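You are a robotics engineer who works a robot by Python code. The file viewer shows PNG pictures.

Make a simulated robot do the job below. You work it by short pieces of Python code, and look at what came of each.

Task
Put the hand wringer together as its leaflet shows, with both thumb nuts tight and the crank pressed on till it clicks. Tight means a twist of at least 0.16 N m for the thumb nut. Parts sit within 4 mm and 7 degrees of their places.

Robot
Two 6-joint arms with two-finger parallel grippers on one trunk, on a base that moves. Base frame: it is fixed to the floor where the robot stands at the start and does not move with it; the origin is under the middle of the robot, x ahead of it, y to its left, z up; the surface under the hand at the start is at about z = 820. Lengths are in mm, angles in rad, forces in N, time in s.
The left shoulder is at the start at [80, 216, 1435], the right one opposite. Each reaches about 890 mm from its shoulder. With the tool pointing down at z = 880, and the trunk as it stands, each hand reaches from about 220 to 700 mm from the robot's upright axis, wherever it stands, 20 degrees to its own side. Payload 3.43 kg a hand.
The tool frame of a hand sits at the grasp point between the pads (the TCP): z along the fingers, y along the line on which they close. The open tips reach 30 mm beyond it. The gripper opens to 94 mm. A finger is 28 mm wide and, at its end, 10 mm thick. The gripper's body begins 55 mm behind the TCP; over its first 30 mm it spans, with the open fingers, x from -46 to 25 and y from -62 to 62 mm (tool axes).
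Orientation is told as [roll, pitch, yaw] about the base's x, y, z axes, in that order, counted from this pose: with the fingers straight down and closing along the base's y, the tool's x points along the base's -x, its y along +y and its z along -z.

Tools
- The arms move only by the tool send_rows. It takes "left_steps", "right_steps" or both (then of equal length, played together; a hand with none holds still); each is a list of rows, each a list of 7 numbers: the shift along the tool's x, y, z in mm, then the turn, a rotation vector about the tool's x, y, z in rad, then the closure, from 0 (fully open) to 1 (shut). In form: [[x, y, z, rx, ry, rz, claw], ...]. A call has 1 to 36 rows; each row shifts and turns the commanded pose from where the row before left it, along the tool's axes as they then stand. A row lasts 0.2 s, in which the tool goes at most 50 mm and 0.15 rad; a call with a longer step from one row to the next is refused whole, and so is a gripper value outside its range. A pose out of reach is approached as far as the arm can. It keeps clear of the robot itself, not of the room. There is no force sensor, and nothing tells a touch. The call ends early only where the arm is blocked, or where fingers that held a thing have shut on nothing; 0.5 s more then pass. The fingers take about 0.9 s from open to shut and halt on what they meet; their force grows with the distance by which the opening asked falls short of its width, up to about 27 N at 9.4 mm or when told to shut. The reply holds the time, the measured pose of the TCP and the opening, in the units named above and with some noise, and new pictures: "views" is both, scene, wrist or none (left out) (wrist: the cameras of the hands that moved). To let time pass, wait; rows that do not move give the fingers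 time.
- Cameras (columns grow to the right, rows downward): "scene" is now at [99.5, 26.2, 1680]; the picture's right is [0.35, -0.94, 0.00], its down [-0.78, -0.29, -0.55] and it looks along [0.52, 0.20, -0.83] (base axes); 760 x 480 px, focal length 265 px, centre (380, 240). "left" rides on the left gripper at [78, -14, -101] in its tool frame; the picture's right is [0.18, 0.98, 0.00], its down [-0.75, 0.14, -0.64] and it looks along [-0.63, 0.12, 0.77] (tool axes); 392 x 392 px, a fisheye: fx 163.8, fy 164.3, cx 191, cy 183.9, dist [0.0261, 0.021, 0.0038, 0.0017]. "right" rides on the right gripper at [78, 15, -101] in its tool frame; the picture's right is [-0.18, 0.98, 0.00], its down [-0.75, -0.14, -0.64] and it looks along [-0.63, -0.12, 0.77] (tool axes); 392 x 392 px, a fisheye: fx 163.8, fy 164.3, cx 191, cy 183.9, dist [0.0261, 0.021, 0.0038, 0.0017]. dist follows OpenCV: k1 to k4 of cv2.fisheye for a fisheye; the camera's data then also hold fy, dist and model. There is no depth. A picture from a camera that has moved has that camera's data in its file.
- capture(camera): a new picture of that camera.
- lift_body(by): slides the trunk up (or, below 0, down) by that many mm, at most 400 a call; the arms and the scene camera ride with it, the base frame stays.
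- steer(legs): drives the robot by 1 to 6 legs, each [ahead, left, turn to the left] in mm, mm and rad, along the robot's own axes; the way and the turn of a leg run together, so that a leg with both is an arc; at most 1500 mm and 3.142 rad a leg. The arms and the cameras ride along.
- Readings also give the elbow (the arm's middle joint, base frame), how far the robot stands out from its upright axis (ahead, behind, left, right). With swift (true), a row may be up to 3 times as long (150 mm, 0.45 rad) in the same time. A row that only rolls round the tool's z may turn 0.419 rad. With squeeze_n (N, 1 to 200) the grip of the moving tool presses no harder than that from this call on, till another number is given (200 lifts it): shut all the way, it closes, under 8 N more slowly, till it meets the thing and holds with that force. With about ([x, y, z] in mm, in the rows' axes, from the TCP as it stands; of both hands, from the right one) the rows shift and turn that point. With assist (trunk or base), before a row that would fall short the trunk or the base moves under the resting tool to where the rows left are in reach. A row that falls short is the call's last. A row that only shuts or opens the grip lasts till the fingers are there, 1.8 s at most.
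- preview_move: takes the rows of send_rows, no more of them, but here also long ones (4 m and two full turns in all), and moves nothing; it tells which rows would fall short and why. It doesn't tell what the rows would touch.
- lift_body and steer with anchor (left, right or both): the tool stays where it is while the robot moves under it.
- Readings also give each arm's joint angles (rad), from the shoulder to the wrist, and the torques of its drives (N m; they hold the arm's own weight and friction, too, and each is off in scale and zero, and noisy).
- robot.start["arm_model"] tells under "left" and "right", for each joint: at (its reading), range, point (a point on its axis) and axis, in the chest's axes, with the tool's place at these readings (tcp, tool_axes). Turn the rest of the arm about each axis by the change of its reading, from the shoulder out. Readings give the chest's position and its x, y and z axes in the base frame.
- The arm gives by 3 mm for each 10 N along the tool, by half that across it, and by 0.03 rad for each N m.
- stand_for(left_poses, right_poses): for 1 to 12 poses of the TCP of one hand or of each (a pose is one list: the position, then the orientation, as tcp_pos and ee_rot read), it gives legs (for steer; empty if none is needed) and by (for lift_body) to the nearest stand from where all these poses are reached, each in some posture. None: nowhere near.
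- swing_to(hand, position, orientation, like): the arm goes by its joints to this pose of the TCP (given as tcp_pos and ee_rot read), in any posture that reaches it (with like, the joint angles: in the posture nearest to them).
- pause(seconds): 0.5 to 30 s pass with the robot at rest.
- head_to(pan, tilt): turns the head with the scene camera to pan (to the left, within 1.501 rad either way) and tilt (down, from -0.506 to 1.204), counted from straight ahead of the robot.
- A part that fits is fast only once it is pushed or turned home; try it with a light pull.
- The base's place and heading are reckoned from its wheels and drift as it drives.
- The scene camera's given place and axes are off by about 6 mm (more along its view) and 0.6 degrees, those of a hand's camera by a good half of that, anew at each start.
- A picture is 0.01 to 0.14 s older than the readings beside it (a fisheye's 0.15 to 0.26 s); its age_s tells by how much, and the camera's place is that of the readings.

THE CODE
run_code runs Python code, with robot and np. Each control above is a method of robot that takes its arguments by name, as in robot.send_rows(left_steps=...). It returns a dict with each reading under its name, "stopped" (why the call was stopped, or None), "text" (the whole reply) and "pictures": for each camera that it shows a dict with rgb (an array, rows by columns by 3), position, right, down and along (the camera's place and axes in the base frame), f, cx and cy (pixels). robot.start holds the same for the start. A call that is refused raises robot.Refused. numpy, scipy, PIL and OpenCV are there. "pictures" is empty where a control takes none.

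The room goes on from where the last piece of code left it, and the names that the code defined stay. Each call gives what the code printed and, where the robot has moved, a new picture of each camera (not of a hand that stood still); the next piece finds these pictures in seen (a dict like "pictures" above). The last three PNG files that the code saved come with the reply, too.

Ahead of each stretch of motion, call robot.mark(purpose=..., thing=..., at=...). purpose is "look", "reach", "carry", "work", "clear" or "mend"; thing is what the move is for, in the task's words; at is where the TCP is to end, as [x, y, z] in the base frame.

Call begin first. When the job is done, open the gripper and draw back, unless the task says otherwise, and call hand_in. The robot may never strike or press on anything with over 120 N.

Request:
begin()

```text
The code runs in /workdir/runs/start0.
clock: 0.0
left_tcp_pos: [514.5, 378.1, 1000.2]
left_ee_rot: [0.0, -0.001, 0.0]
left_opening: 94.2
left_joint angles: [0.358, 0.349, 0.0, 1.648, 0.0, -1.997, -0.358]
left_joint torques: [0.48, 15.53, -0.58, 7.89, 0.07, -0.08, 0.09]
left_elbow: [228.9, 270.1, 1104.3]
right_tcp_pos: [524.8, -83.9, 999.4]
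right_ee_rot: [0.001, 0.0, 0.001]
right_opening: 94.1
right_joint angles: [-0.286, 0.351, 0.0, 1.646, 0.0, -1.997, 0.286]
right_joint torques: [0.43, 16.38, -0.5, 5.13, -0.14, 0.02, -0.03]
right_elbow: [233.7, -171.3, 1107.0]
trunk travel left (down, up): [-766.0, 74.0]
robot x, y, heading: [2.7, -1.1, -0.001]
stands out: [574.0, 332.0, 440.0, 304.0]
chest position: [-0.1, 0.7, 1435.4]
chest axes: [[1.0, 0.0, -0.0002], [0.0, 1.0, -0.0001], [0.0002, 0.0001, 1.0]]
head pan, tilt: [0.361, 0.984]
at 0 s; pictures: scene, right, left
```

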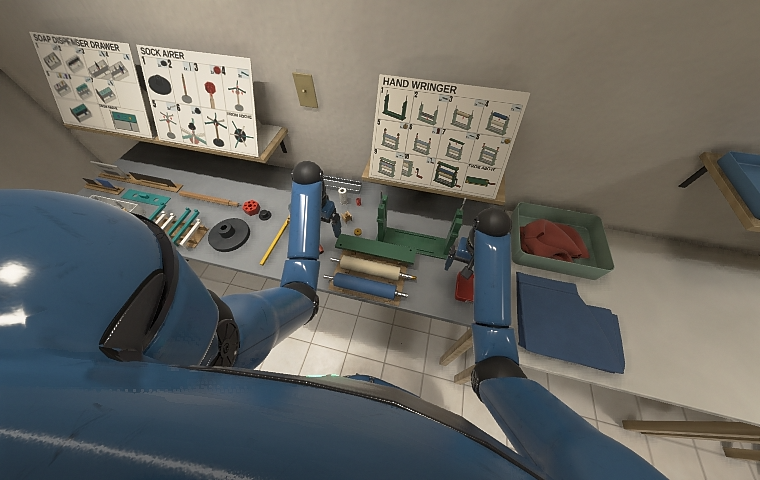

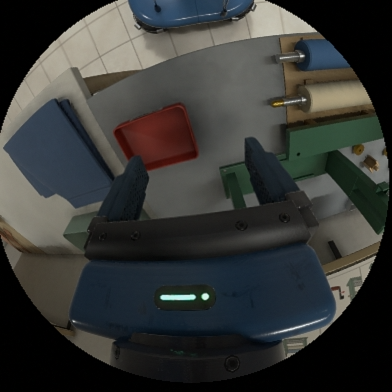

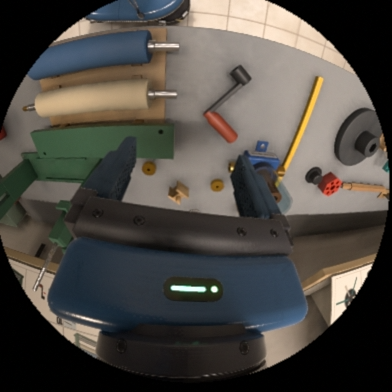

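```python
from PIL import Image
import cv2, json
print(robot.start.keys())
print(robot.start['arm_model'])
p=robot.capture(camera='scene')
print(p['text'])
pic=p['pictures']['scene']
print({k:v for k,v in pic.items() if k!='rgb'})
def crop(rgb,box,s,name):
    im=Image.fromarray(rgb).crop(box); im=im.resize((int(im.width*s),int(im.height*s)),Image.LANCZOS); im.save(name)
crop(pic['rgb'],(355,65,540,210),7,'a.png')
crop(pic['rgb'],(290,160,500,320),6,'b.png')
```

```text
dict_keys(['stopped', 'text', 'clock', 'left_tcp_pos', 'left_ee_rot', 'left_opening', 'left_joint angles', 'left_joint torques', 'left_elbow', 'right_tcp_pos', 'right_ee_rot', 'right_opening', 'right_joint angles', 'right_joint torques', 'right_elbow', 'trunk travel left (down, up)', 'robot x, y, heading', 'stands out', 'chest position', 'chest axes', 'head pan, tilt', 'pictures', 'arm_model'])
{'left': {'at': [0.35727, 0.34976, 0.0, 1.64777, 0.0, -1.99753, -0.35727], 'range': [[-1.8675, 1.8675], [-1.15192, 2.16421], [0.0, 0.0], [0.03491, 2.56563], [-2.86234, 2.86234], [-2.00713, 2.00713], [-3.00197, 3.00197]], 'point': [[79.6, 215.5, 102.1], [79.7, 215.5, 0.2], [114.6, 228.6, -101.9], [228.7, 271.2, -327.5], [329.7, 308.9, -319.1], [513.8, 377.6, -229.7], [513.9, 377.6, -299.7]], 'axis': [[-0.0002, -0.0001, 1.0], [0.3497, -0.9369, 0.0], [0.0, 0.0, 0.0], [0.3497, -0.9369, 0.0], [-0.8527, -0.3183, -0.4142], [0.3497, -0.9369, 0.0], [-0.0003, -0.0001, 1.0]], 'slides': [False, False, False, False, False, False, False], 'tcp': [513.9, 377.6, -434.7], 'tool_axes': [[-1.0, 0.0, -0.0003], [0.0, 1.0, 0.0001], [0.0003, 0.0001, -1.0]]}, 'right': {'at': [-0.28676, 0.35099, 0.0, 1.64602, 0.0, -1.99701, 0.28693], 'range': [[-1.8675, 1.8675], [-1.15192, 2.16421], [0.0, 0.0], [0.03491, 2.56563], [-2.86234, 2.86234], [-2.00713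, 2.00713], [-3.00197, 3.00197]], 'point': [[79.6, -215.7, 102.1], [79.7, -215.7, 0.2], [115.5, -205.1, -101.9], [232.6, -170.6, -327.4], [336.0, -140.1, -319.0], [524.6, -84.5, -229.7], [524.6, -84.5, -299.7]], 'axis': [[0.0002, 0.0001, -1.0], [0.2829, -0.9592, 0.0], [0.0, 0.0, 0.0], [0.2829, -0.9592, 0.0], [0.8732, 0.2576, 0.4136], [0.2829, -0.9592, 0.0001], [0.0003, 0.0, -1.0]], 'slides': [False, False, False, False, False, False, False], 'tcp': [524.6, -84.5, -434.7], 'tool_axes': [[-1.0, 0.0001, -0.0003], [0.0001, 1.0, 0.0], [0.0003, 0.0, -1.0]]}}
taken
{'position': array([  99.5,   26.2, 1680. ]), 'right': array([ 0.3541, -0.9352,  0.    ]), 'down': array([-0.779 , -0.2949, -0.5533]), 'along': array([ 0.5174,  0.1959, -0.833 ]), 'f': 264.8, 'cx': 380.0, 'cy': 240.0, 'age_s': 0.034}
at 0 s; pictures: a.png, b.png
```

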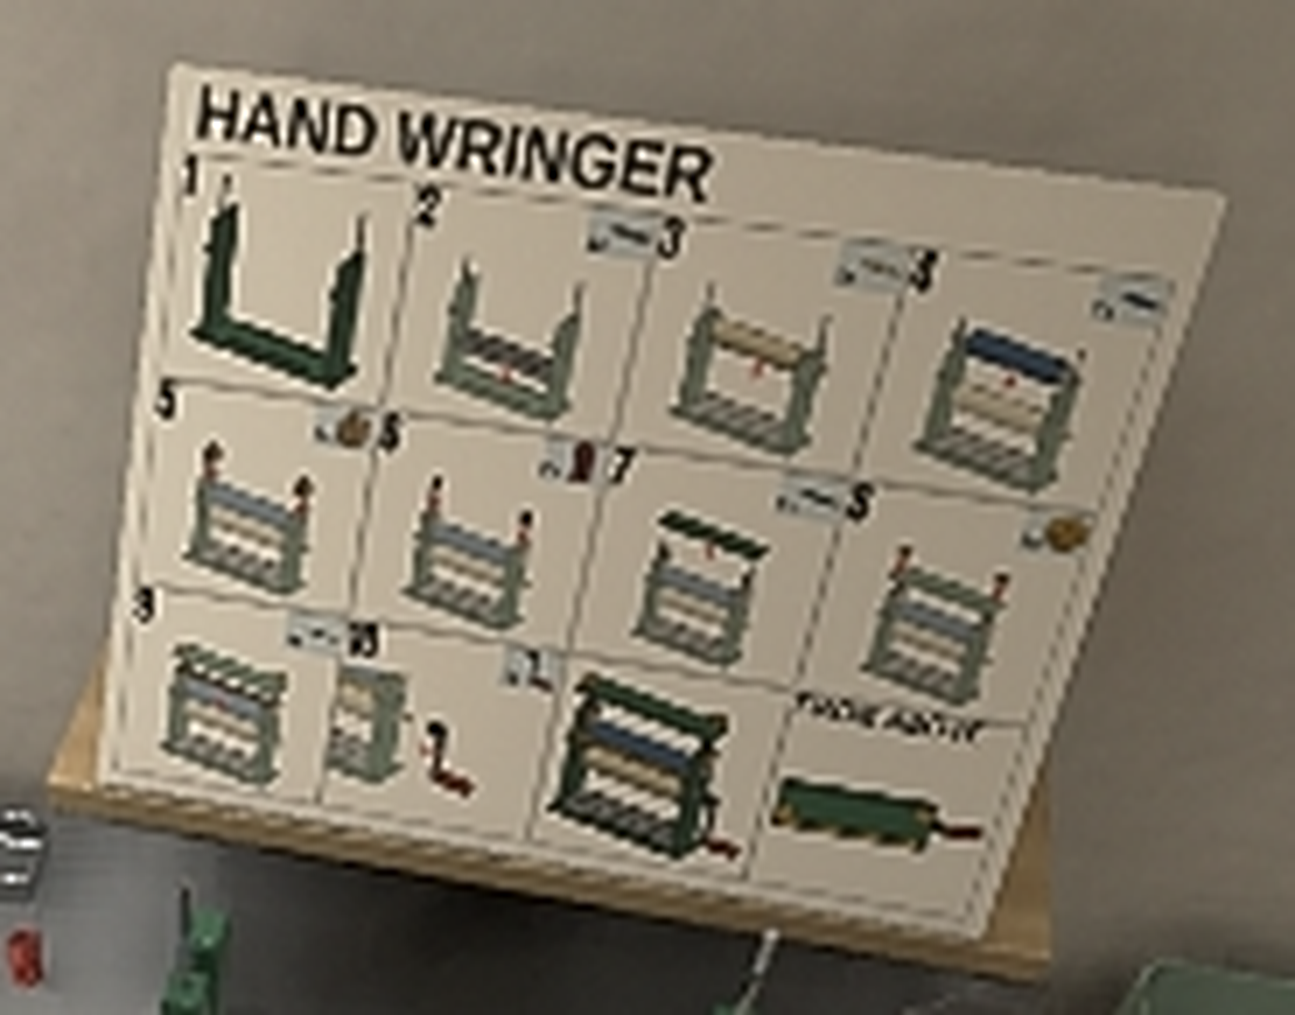

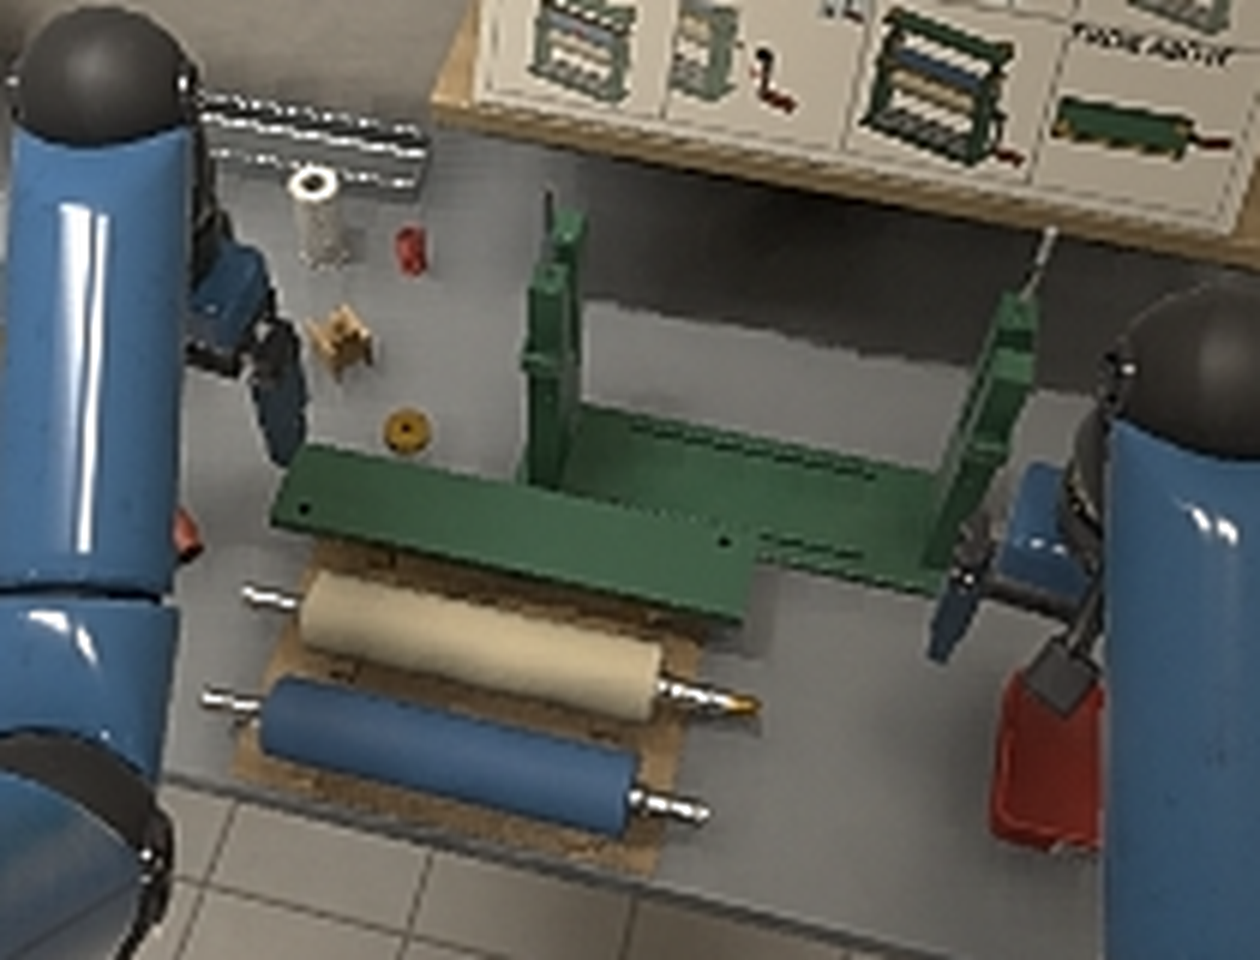

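```python
from scipy.spatial.transform import Rotation as Rot
def cap(c,n=1):
    ps=[robot.capture(camera=c)['pictures'][c] for _ in range(n)]
    p=dict(ps[-1]); p['rgb']=np.clip(np.mean([q['rgb'].astype(float) for q in ps],0)+.5,0,255).astype(np.uint8)
    for k in ['position','right','down','along']: p[k]=np.mean([q[k] for q in ps],0)
    return p
S0=cap('scene',6);L0=cap('left',6);R0=cap('right',6)
print({k:v for k,v in L0.items() if k!='rgb'})
print({k:v for k,v in R0.items() if k!='rgb'})
crop(L0['rgb'],(0,0,392,392),3.2,'a.png')
crop(R0['rgb'],(0,0,392,392),3.2,'b.png')
crop(S0['rgb'],(0,0,760,480),2,'c.png')
```

```text
{'position': array([ 437.2,  363.4, 1101.9]), 'right': array([-1.859e-01,  9.826e-01, -7.000e-04]), 'down': array([0.7525, 0.1429, 0.6429]), 'along': array([ 0.6318,  0.119 , -0.766 ]), 'f': 163.8, 'cx': 191.0, 'cy': 183.9, 'fy': 164.3, 'dist': array([0.0261, 0.021 , 0.0038, 0.0017]), 'model': 'fisheye', 'age_s': 0.175}
{'position': array([ 446.7,  -69.2, 1101.6]), 'right': array([ 1.846e-01,  9.828e-01, -3.000e-04]), 'down': array([ 0.7534, -0.1414,  0.6422]), 'along': array([ 0.6311, -0.1188, -0.7665]), 'f': 163.8, 'cx': 191.0, 'cy': 183.9, 'fy': 164.3, 'dist': array([0.0261, 0.021 , 0.0038, 0.0017]), 'model': 'fisheye', 'age_s': 0.173}
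at 0 s; pictures: a.png, b.png, c.png
```

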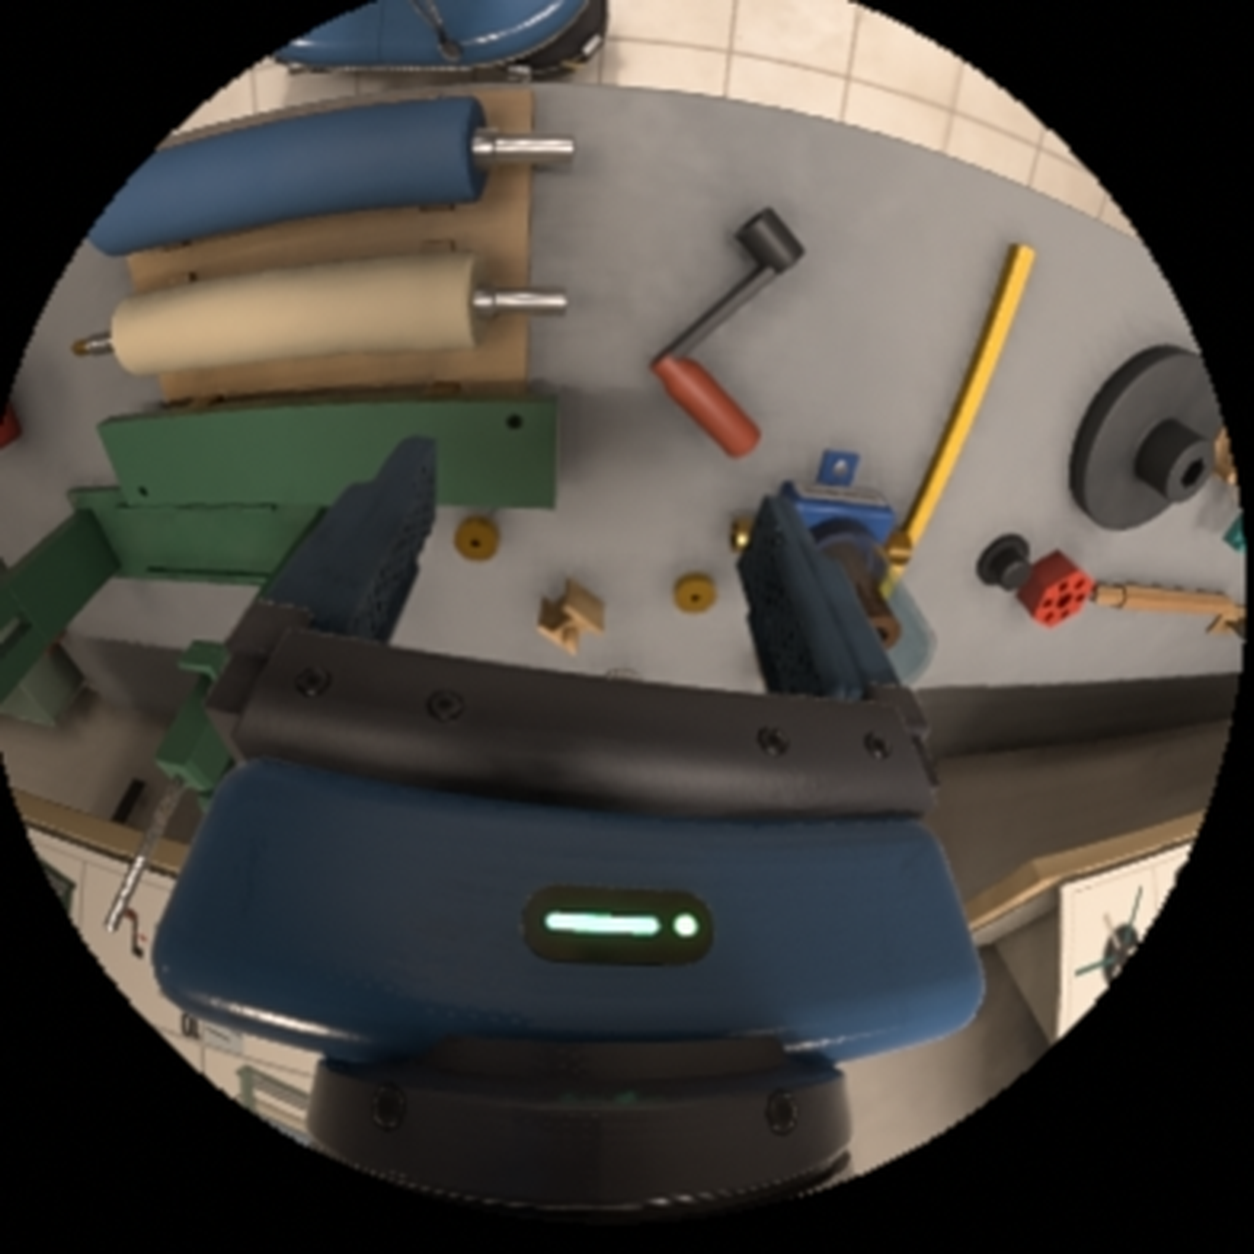

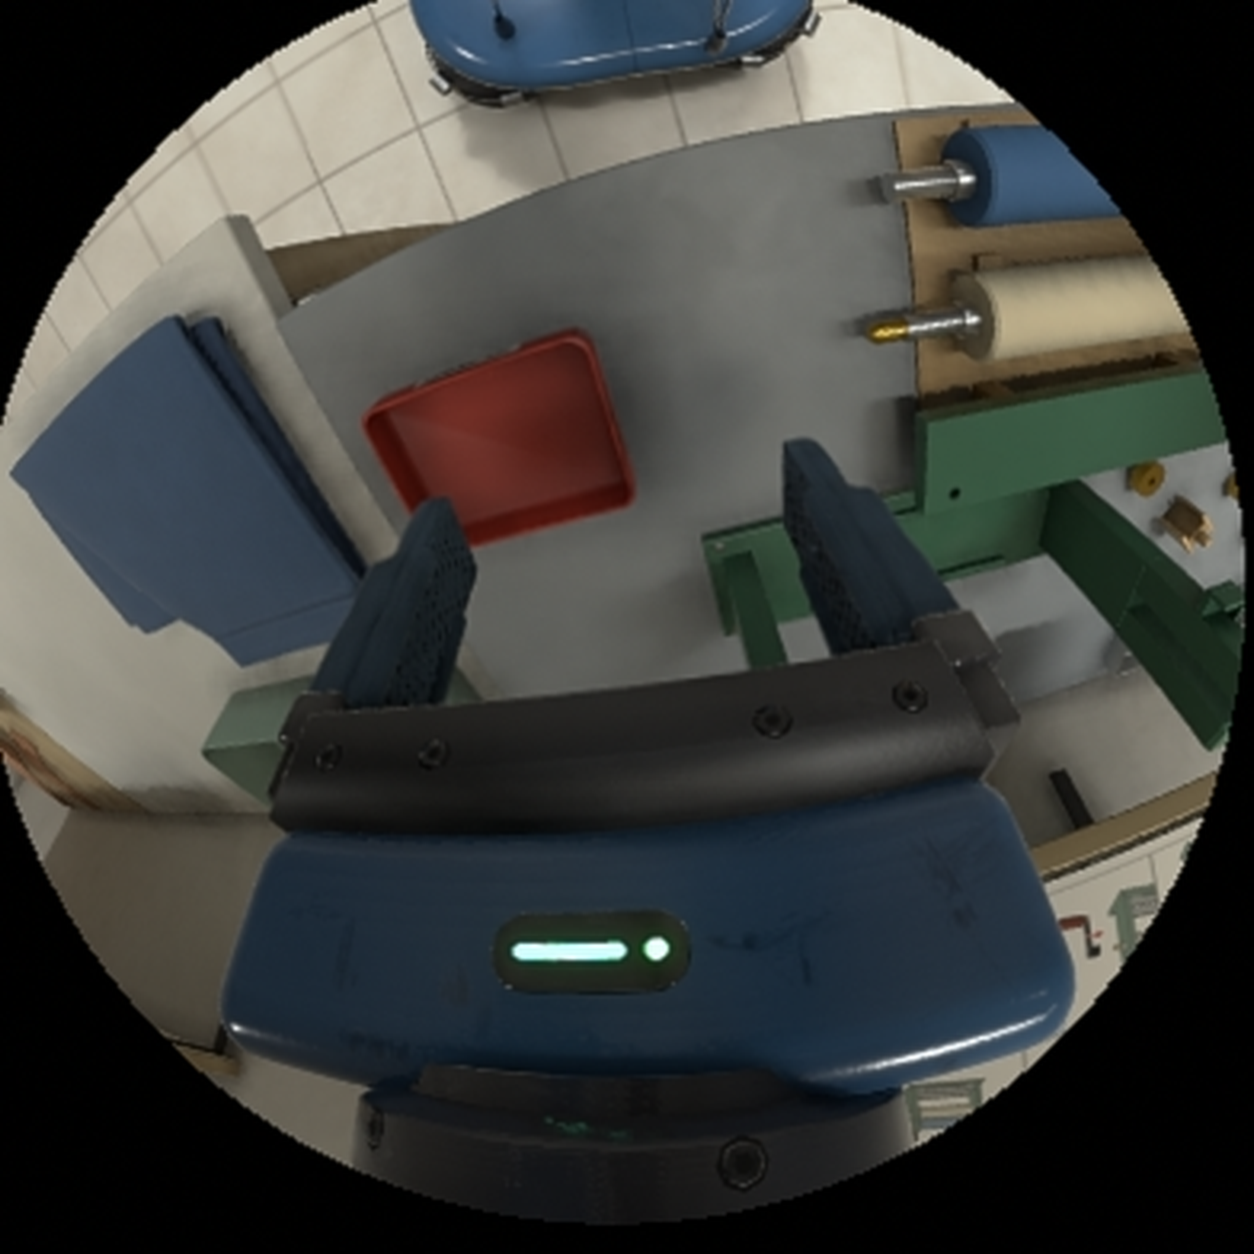

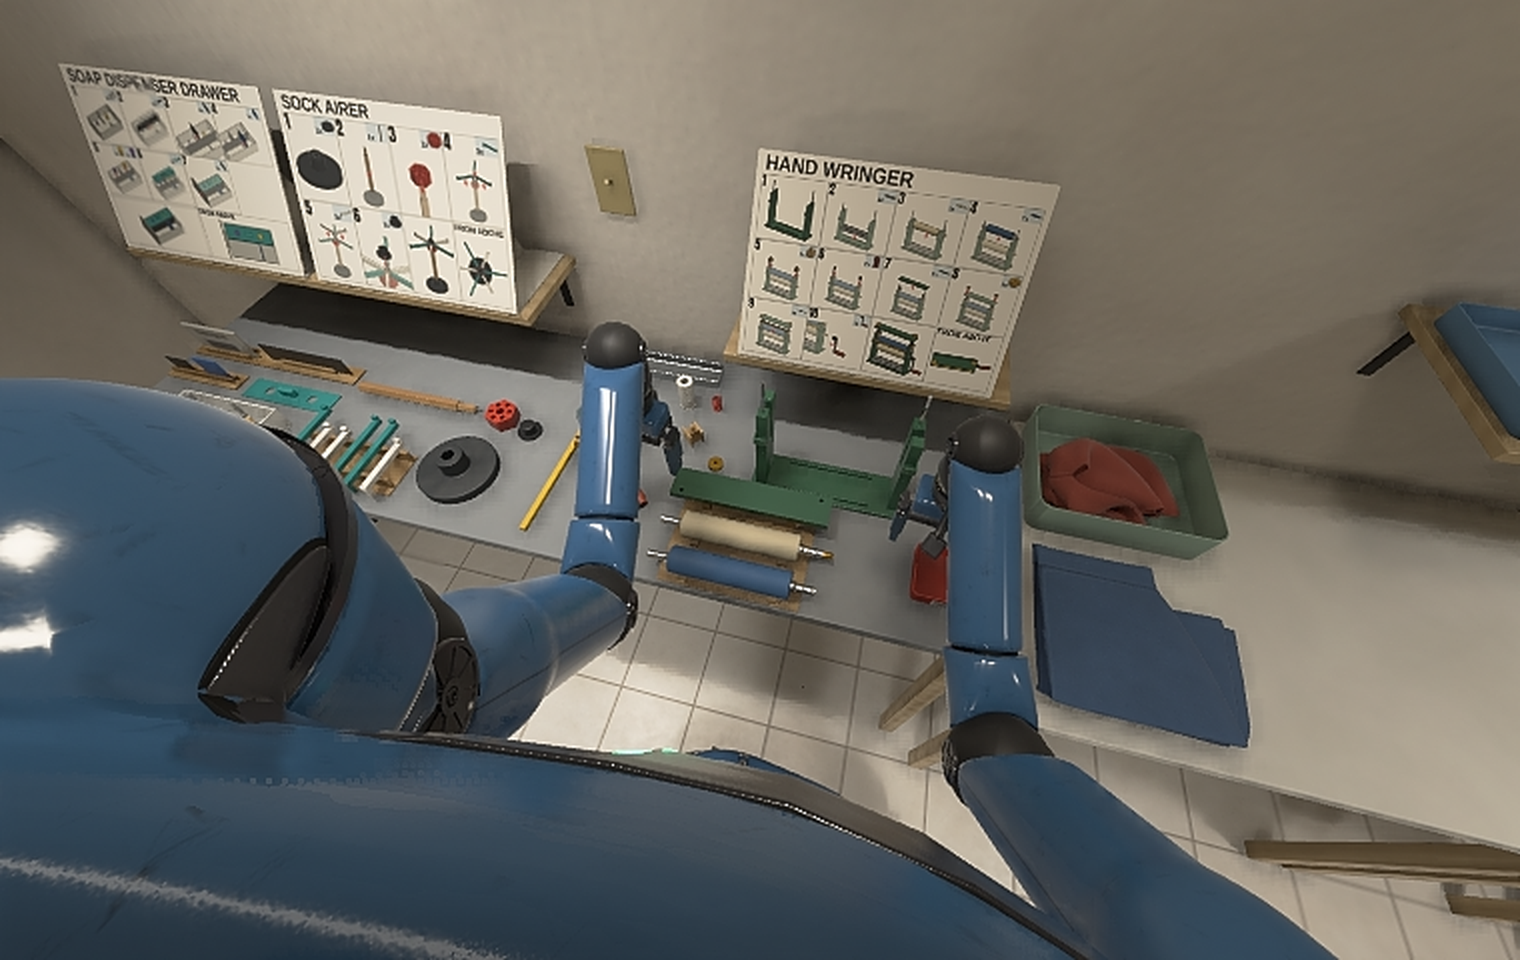

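```python
def axes(p):
    M=np.array([p['right'],p['down'],p['along']],float).T
    U,_,V=np.linalg.svd(M); return U@V
def proj(p,X):
    X=np.asarray(X,float); sh=X.shape[:-1]
    c=(X.reshape(-1,3)-p['position'])@axes(p)
    if p.get('model')=='fisheye':
        r=np.hypot(c[:,0],c[:,1]); th=np.arctan2(r,c[:,2]); k=p['dist']
        td=th*(1+k[0]*th**2+k[1]*th**4+k[2]*th**6+k[3]*th**8)
        s=td/np.maximum(r,1e-9)
        uv=np.stack([p['cx']+p['f']*c[:,0]*s,p['cy']+p['fy']*c[:,1]*s],1)
        uv[th>1.5]=-1e4
    else:
        uv=np.stack([p['cx']+p['f']*c[:,0]/c[:,2],p['cy']+p['f']*c[:,1]/c[:,2]],1); uv[c[:,2]<=0]=-1e4
    return uv.reshape(sh+(2,))
def ray(p,u,v):
    if p.get('model')=='fisheye':
        x=(u-p['cx'])/p['f'];y=(v-p['cy'])/p['fy'];td=np.hypot(x,y);th=td;k=p['dist']
        for _ in range(30):
            f=th*(1+k[0]*th**2+k[1]*th**4+k[2]*th**6+k[3]*th**8)-td
            th-=f/(1+3*k[0]*th**2+5*k[1]*th**4+7*k[2]*th**6+9*k[3]*th**8)
        d=np.array([np.sin(th)*x/max(td,1e-9),np.sin(th)*y/max(td,1e-9),np.cos(th)])
    else:
        d=np.array([(u-p['cx'])/p['f'],(v-p['cy'])/p['f'],1.]); d/=np.linalg.norm(d)
    return np.array(p['position'],float),axes(p)@d
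def onpl(p,u,v,val,ax=2):
    o,d=ray(p,u,v); return o+d*(val-o[ax])/d[ax]
def tri(*obs):
    A=np.zeros((3,3));b=np.zeros(3);rs=[]
    for p,u,v in obs:
        o,d=ray(p,u,v);M=np.eye(3)-np.outer(d,d);A+=M;b+=M@o;rs.append((o,M))
    X=np.linalg.solve(A,b); return X.round(1),[round(float(np.linalg.norm(M@(X-o))),1) for o,M in rs]
np.set_printoptions(precision=3,suppress=True,linewidth=150)
def s_(x,y): return (S0,290+x/6-.5,160+y/6-.5)
def l_(x,y): return (L0,x/3.2-.5,y/3.2-.5)
def r_(x,y): return (R0,x/3.2-.5,y/3.2-.5)
print('hole L',tri(s_(304,509),l_(514,422)))
print('hole R',tri(s_(723,541),l_(143,491),r_(954,493)),tri(l_(143,491),r_(954,493)))
print('nut',tri(s_(406,428),l_(476,542),r_(1151,481)),tri(l_(476,542),r_(1151,481)))
print('gold tip',tri(s_(759,707),l_(73,348),r_(867,333)),tri(l_(73,348),r_(867,333)))
print('cream L tip',tri(s_(243,595),l_(566,300)))
print('blue L tip',tri(s_(204,697),l_(573,149)))
print('blue R tip',tri(s_(709,815),r_(884,187)))
print('stud L top',tri(s_(548,188),l_(111,928)))
print('base corner FR',tri(s_(945,595),r_(703,538)))
```

```text
hole L (array([525.3, 337.5, 889.8]), [2.0, 2.0])
hole R (array([599.8,  98. , 874.4]), [3.1, 1.5, 2.4]) (array([600.3,  95.5, 874.1]), [0.3, 0.3])
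nut (array([630.5, 317. , 840.4]), [5.1, 3.2, 2.6]) (array([631.1, 313.6, 840.2]), [0.2, 0.2])
gold tip (array([513.7,  47.3, 853.9]), [3.7, 1.9, 2.9]) (array([514.2,  44.3, 853.7]), [0.7, 0.7])
cream L tip (array([472.5, 352.4, 866.5]), [4.2, 4.2])
blue L tip (array([408.2, 345.2, 857.6]), [4.8, 4.8])
blue R tip (array([444.1,  58.3, 845.1]), [0.2, 0.2])
stud L top (array([ 630.2,  223.4, 1092.8]), [2.5, 2.5])
base corner FR (array([689. , -40.3, 754.3]), [3.0, 3.0])
at 0 s; pictures: none, as the robot has not moved
```

```python
def a_(x,y): return (S0,355+x/7-.5,65+y/7-.5)
print('leaflet crank hub',tri(l_(138,948),r_(1095,948),a_(436,732)))
C=[a_(172,64),a_(1227,192),a_(985,940),a_(100,782)]
D=[ray(*c)[1] for c in C]
# parallelogram: t0 d0 - t1 d1 + t2 d2 - t3 d3=0
M=np.array([D[0],-D[1],D[2],-D[3]]).T; t=np.linalg.svd(M)[2][-1]; t/=t[0]
P=np.array([t[i]*D[i] for i in range(4)]); n=np.cross(P[1]-P[0],P[3]-P[0]); n/=np.linalg.norm(n)
Xh=tri(l_(138,948),r_(1095,948),a_(436,732))[0]
sc=(Xh-S0['position'])@n/(P[0]@n); LP=S0['position']+P*sc; print(LP,n)
def warp(p,O,U,V,w,h):
    g=np.mgrid[0:h,0:w]; X=np.asarray(O,float)+g[1][...,None]*np.asarray(U,float)+g[0][...,None]*np.asarray(V,float)
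    uv=proj(p,X).astype(np.float32)
    return cv2.remap(p['rgb'],uv[...,0],uv[...,1],cv2.INTER_CUBIC)
def top(p,z,x0,x1,y0,y1,s,name=None,grid=50,gain=1):
    im=warp(p,[x1,y1,z],[0,-1/s,0],[-1/s,0,0],int((y1-y0)*s),int((x1-x0)*s))
    im=np.clip(im*float(gain),0,255).astype(np.uint8)
    ov=im.copy()
    for x in range(int(np.ceil(x0/grid)*grid),int(x1)+1,grid):
        r=int(round((x1-x)*s)); cv2.line(ov,(0,r),(im.shape[1],r),(255,255,0),1)
    for y in range(int(np.ceil(y0/grid)*grid),int(y1)+1,grid):
        c=int(round((y1-y)*s)); cv2.line(ov,(c,0),(c,im.shape[0]),(255,255,0),1)
    im=cv2.addWeighted(ov,.25,im,.75,0)
    for x in range(int(np.ceil(x0/grid)*grid),int(x1)+1,grid): cv2.putText(im,str(x),(2,int((x1-x)*s)-2),0,.4,(255,255,0),1)
    for y in range(int(np.ceil(y0/grid)*grid),int(y1)+1,grid): cv2.putText(im,str(y),(int((y1-y)*s)+2,12),0,.4,(255,255,0),1)
    if name: Image.fromarray(im).save(name)
    return im
top(S0,820,350,950,-250,700,1.5,'a.png');top(L0,820,350,950,-250,700,1.5,'b.png');top(R0,820,350,950,-250,700,1.5,'c.png');
```

```text
leaflet crank hub (array([ 764.4,  148.3, 1090.1]), [2.7, 0.7, 3.1])
[[ 874.65   322.574 1305.841]
 [ 920.715  -93.541 1307.171]
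 [ 768.595 -113.139 1049.615]
 [ 722.53   302.976 1048.285]] [ 0.854  0.093 -0.512]
at 0 s; pictures: a.png, b.png, c.png
```

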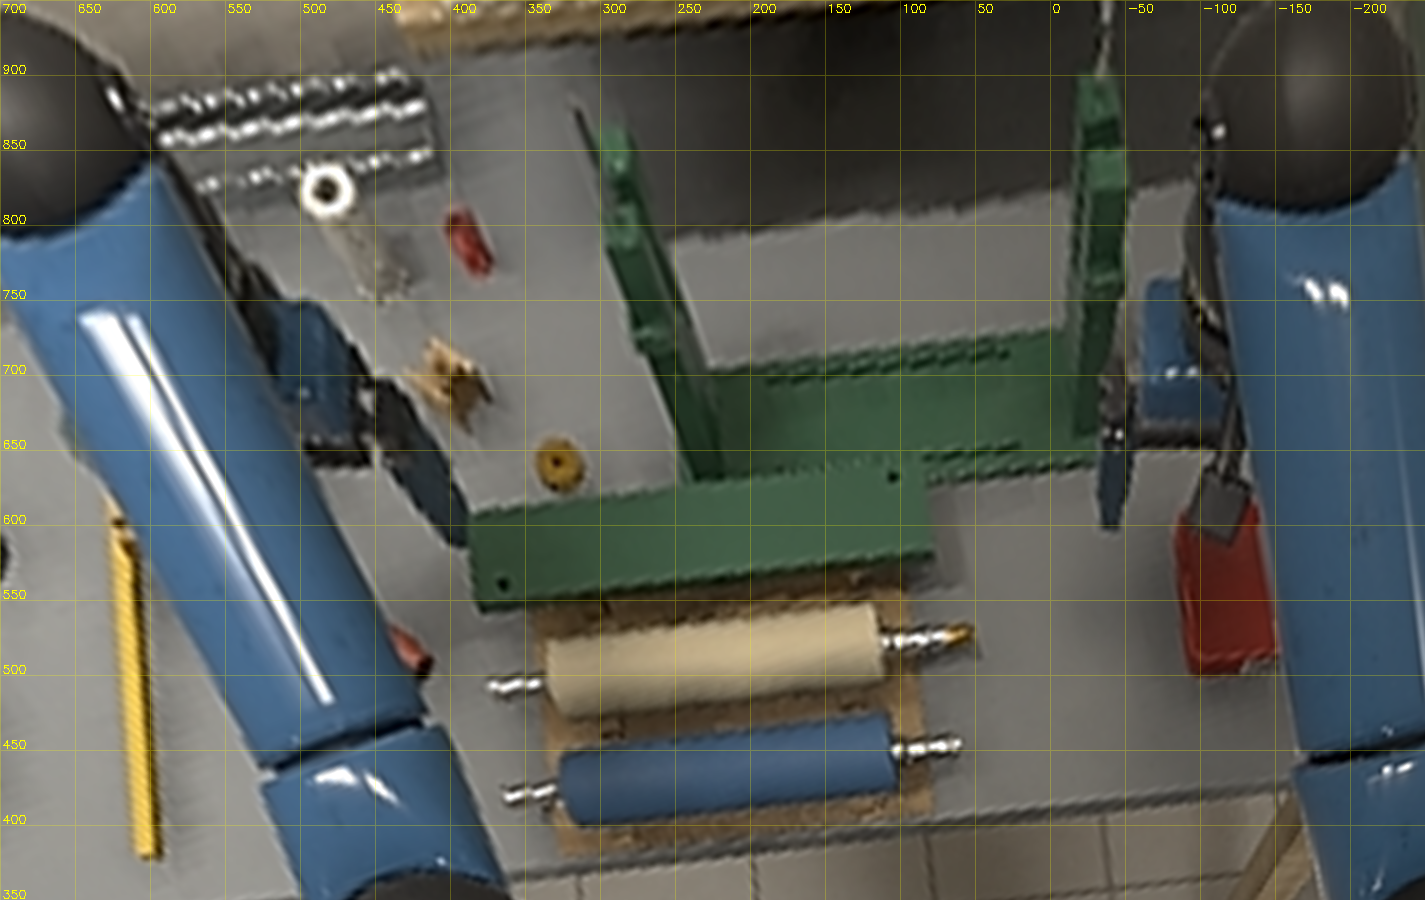

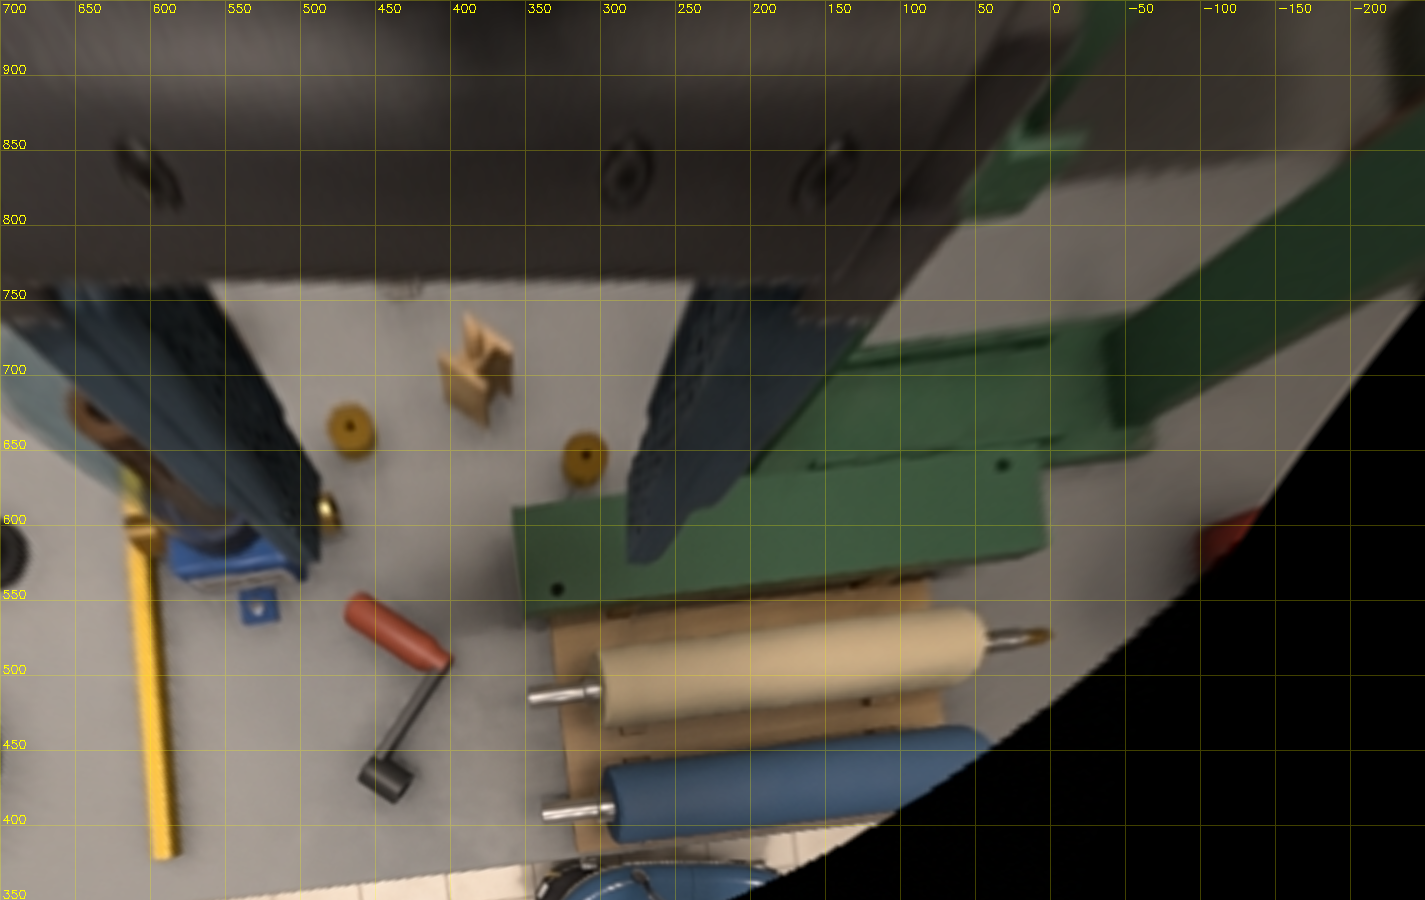

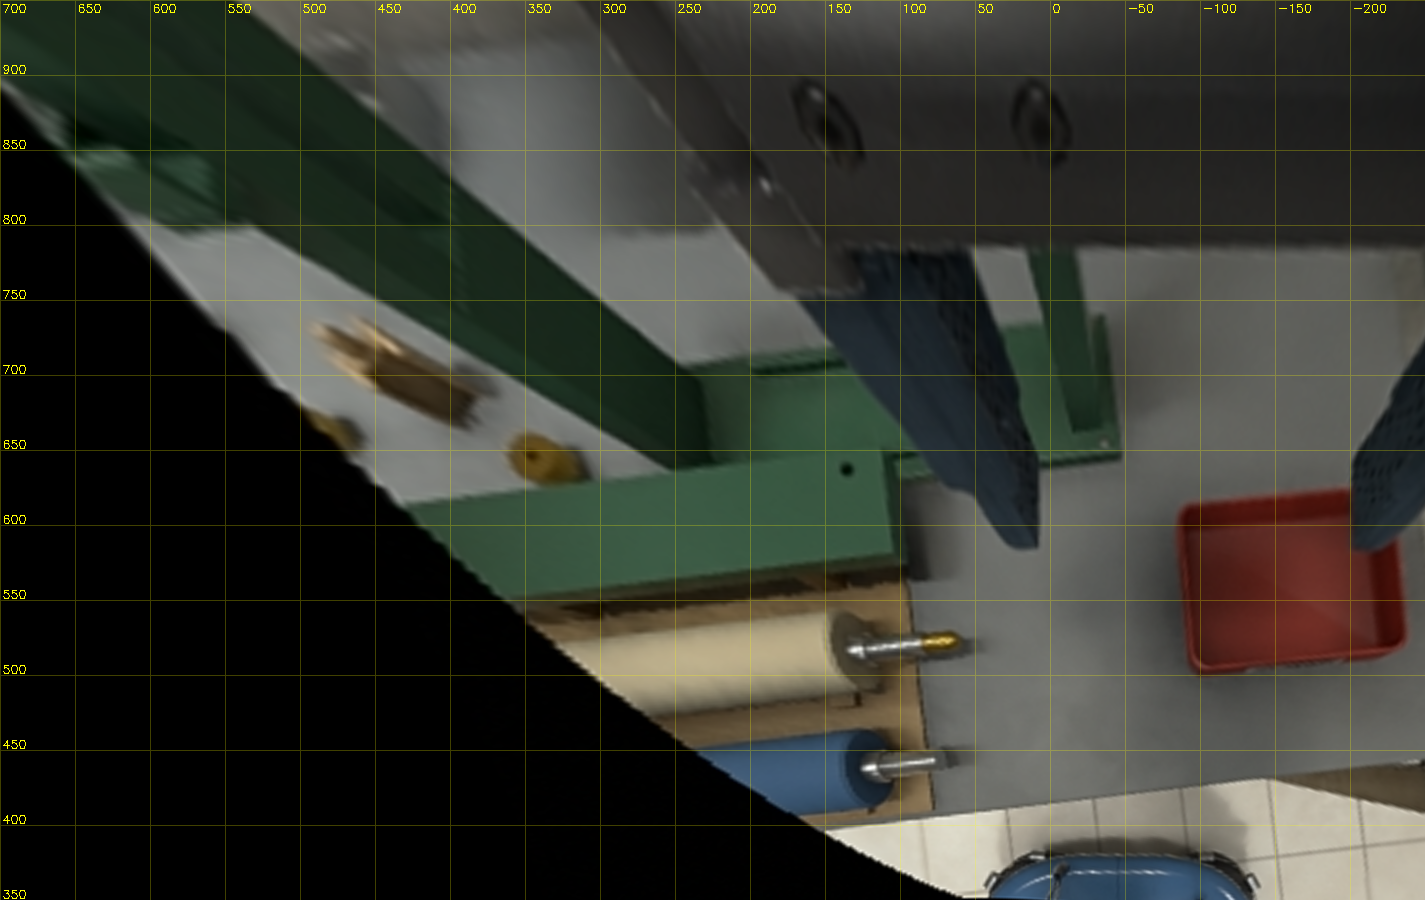

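```python
def fakecam(pan,tilt,pos):
    al=np.array([np.cos(pan)*np.cos(tilt),np.sin(pan)*np.cos(tilt),-np.sin(tilt)]); r=np.array([np.sin(pan),-np.cos(pan),0]); 
    return dict(position=np.array(pos,float),right=r,down=np.cross(al,r),along=al,f=264.8,cx=380,cy=240)
for pan,tilt in [(0.9,0.8),(1.0,0.9),(0.95,1.0),(1.0,1.1),(0.9,0.6),(-0.7,0.9)]:
    print(pan,tilt,proj(fakecam(pan,tilt,[100*np.cos(pan),100*np.sin(pan)-10,1680]),LP).round().tolist())
```

```text
0.9 0.8 [[547.0, 155.0], [752.0, 225.0], [648.0, 331.0], [493.0, 244.0]]
1.0 0.9 [[591.0, 134.0], [818.0, 227.0], [673.0, 329.0], [519.0, 227.0]]
0.95 1.0 [[581.0, 97.0], [792.0, 184.0], [650.0, 287.0], [508.0, 195.0]]
1.0 1.1 [[614.0, 67.0], [832.0, 173.0], [660.0, 273.0], [523.0, 173.0]]
0.9 0.6 [[540.0, 210.0], [755.0, 278.0], [673.0, 395.0], [496.0, 298.0]]
-0.7 0.9 [[-42.0, 217.0], [180.0, 133.0], [249.0, 227.0], [93.0, 320.0]]
at 0 s; pictures: none, as the robot has not moved
```

```python
robot.mark(purpose='look',thing='leaflet',at=[514.5,378.1,1000.2])
r=robot.head_to(pan=0.86,tilt=0.95); print(r['text'])
S1=cap('scene',10)
def leaf(p,name,w=1500,sub=None):
    h=int(w*0.715)
    U=(LP[1]-LP[0]);V=(LP[3]-LP[0]);O=LP[0]
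    if sub is not None:
        O=O+U*sub[0]+V*sub[1]; U=U*(sub[2]-sub[0]); V=V*(sub[3]-sub[1]); h=int(w*np.linalg.norm(V)/np.linalg.norm(U))
    im=warp(p,O,U/w,V/h,w,h); Image.fromarray(im).save(name); return im
leaf(S1,'a.png',sub=(-.03,-.03,1.03,1.03));
```

```text
clock: 1.3
left_tcp_pos: [514.5, 378.2, 1000.2]
left_ee_rot: [0.0, -0.001, 0.0]
left_opening: 94.2
left_joint angles: [0.358, 0.349, 0.0, 1.648, 0.0, -1.997, -0.358]
left_joint torques: [0.61, 15.46, -0.86, 7.75, 0.09, -0.14, 0.13]
left_elbow: [228.9, 270.1, 1104.3]
right_tcp_pos: [524.8, -83.9, 999.4]
right_ee_rot: [0.001, 0.0, 0.001]
right_opening: 94.1
right_joint angles: [-0.286, 0.351, 0.0, 1.646, 0.0, -1.997, 0.286]
right_joint torques: [0.44, 16.01, -0.78, 5.03, -0.21, 0.02, 0.01]
right_elbow: [233.7, -171.3, 1107.0]
trunk travel left (down, up): [-766.0, 74.0]
robot x, y, heading: [2.7, -1.1, -0.001]
stands out: [574.0, 332.0, 440.0, 304.0]
chest position: [-0.1, 0.7, 1435.4]
chest axes: [[1.0, 0.0, -0.0002], [0.0, 1.0, -0.0001], [0.0002, 0.0001, 1.0]]
head pan, tilt: [0.859, 0.949]
at 1 s; pictures: scene, a.png
```

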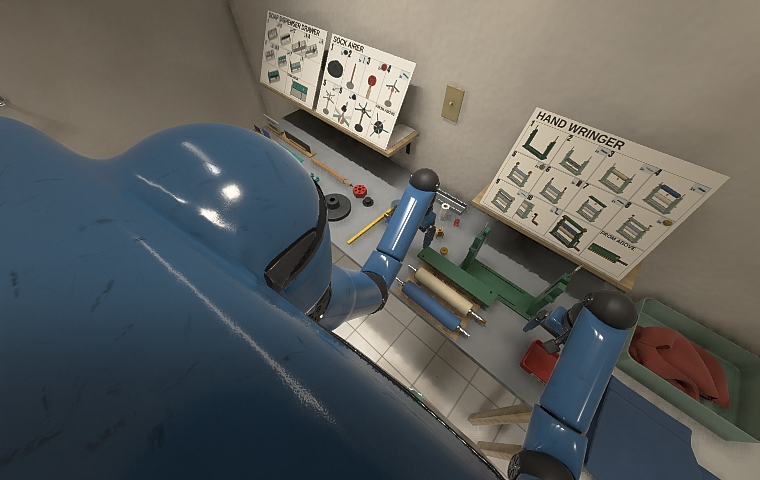

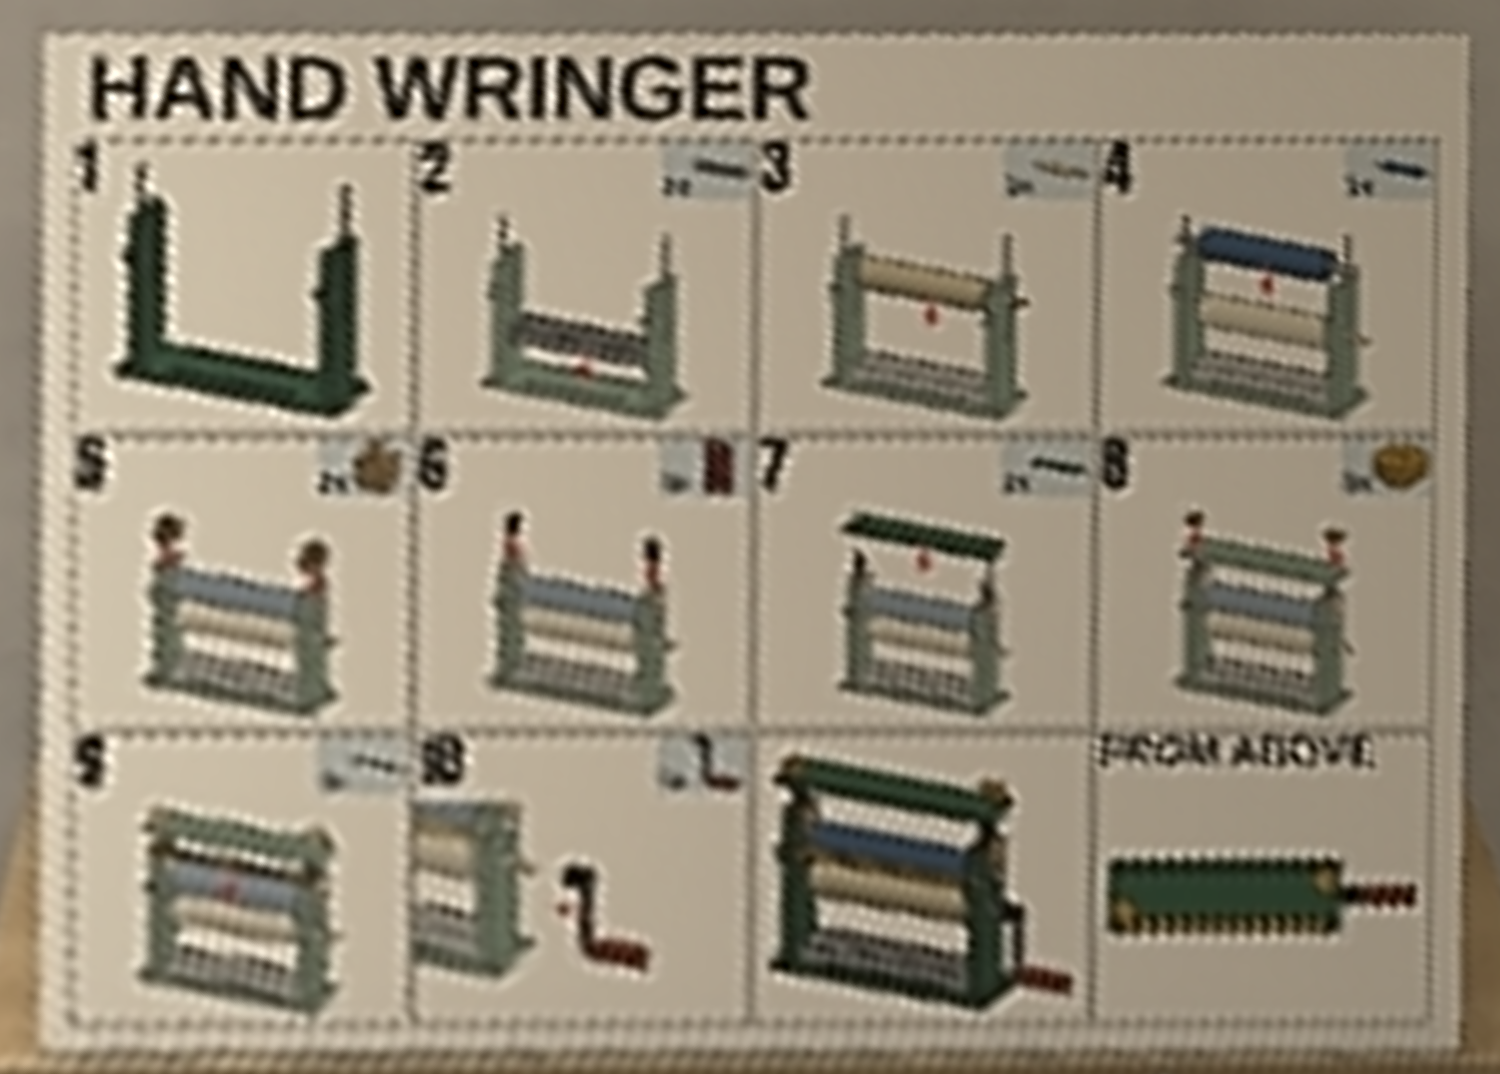

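```python
crop(S1['rgb'],(380,165,500,275),10,'a.png')
crop(L0['rgb'],(190,120,310,230),10,'b.png')
crop(S1['rgb'],(440,210,600,340),8,'c.png')
```

```text
at 1 s; pictures: a.png, b.png, c.png
```

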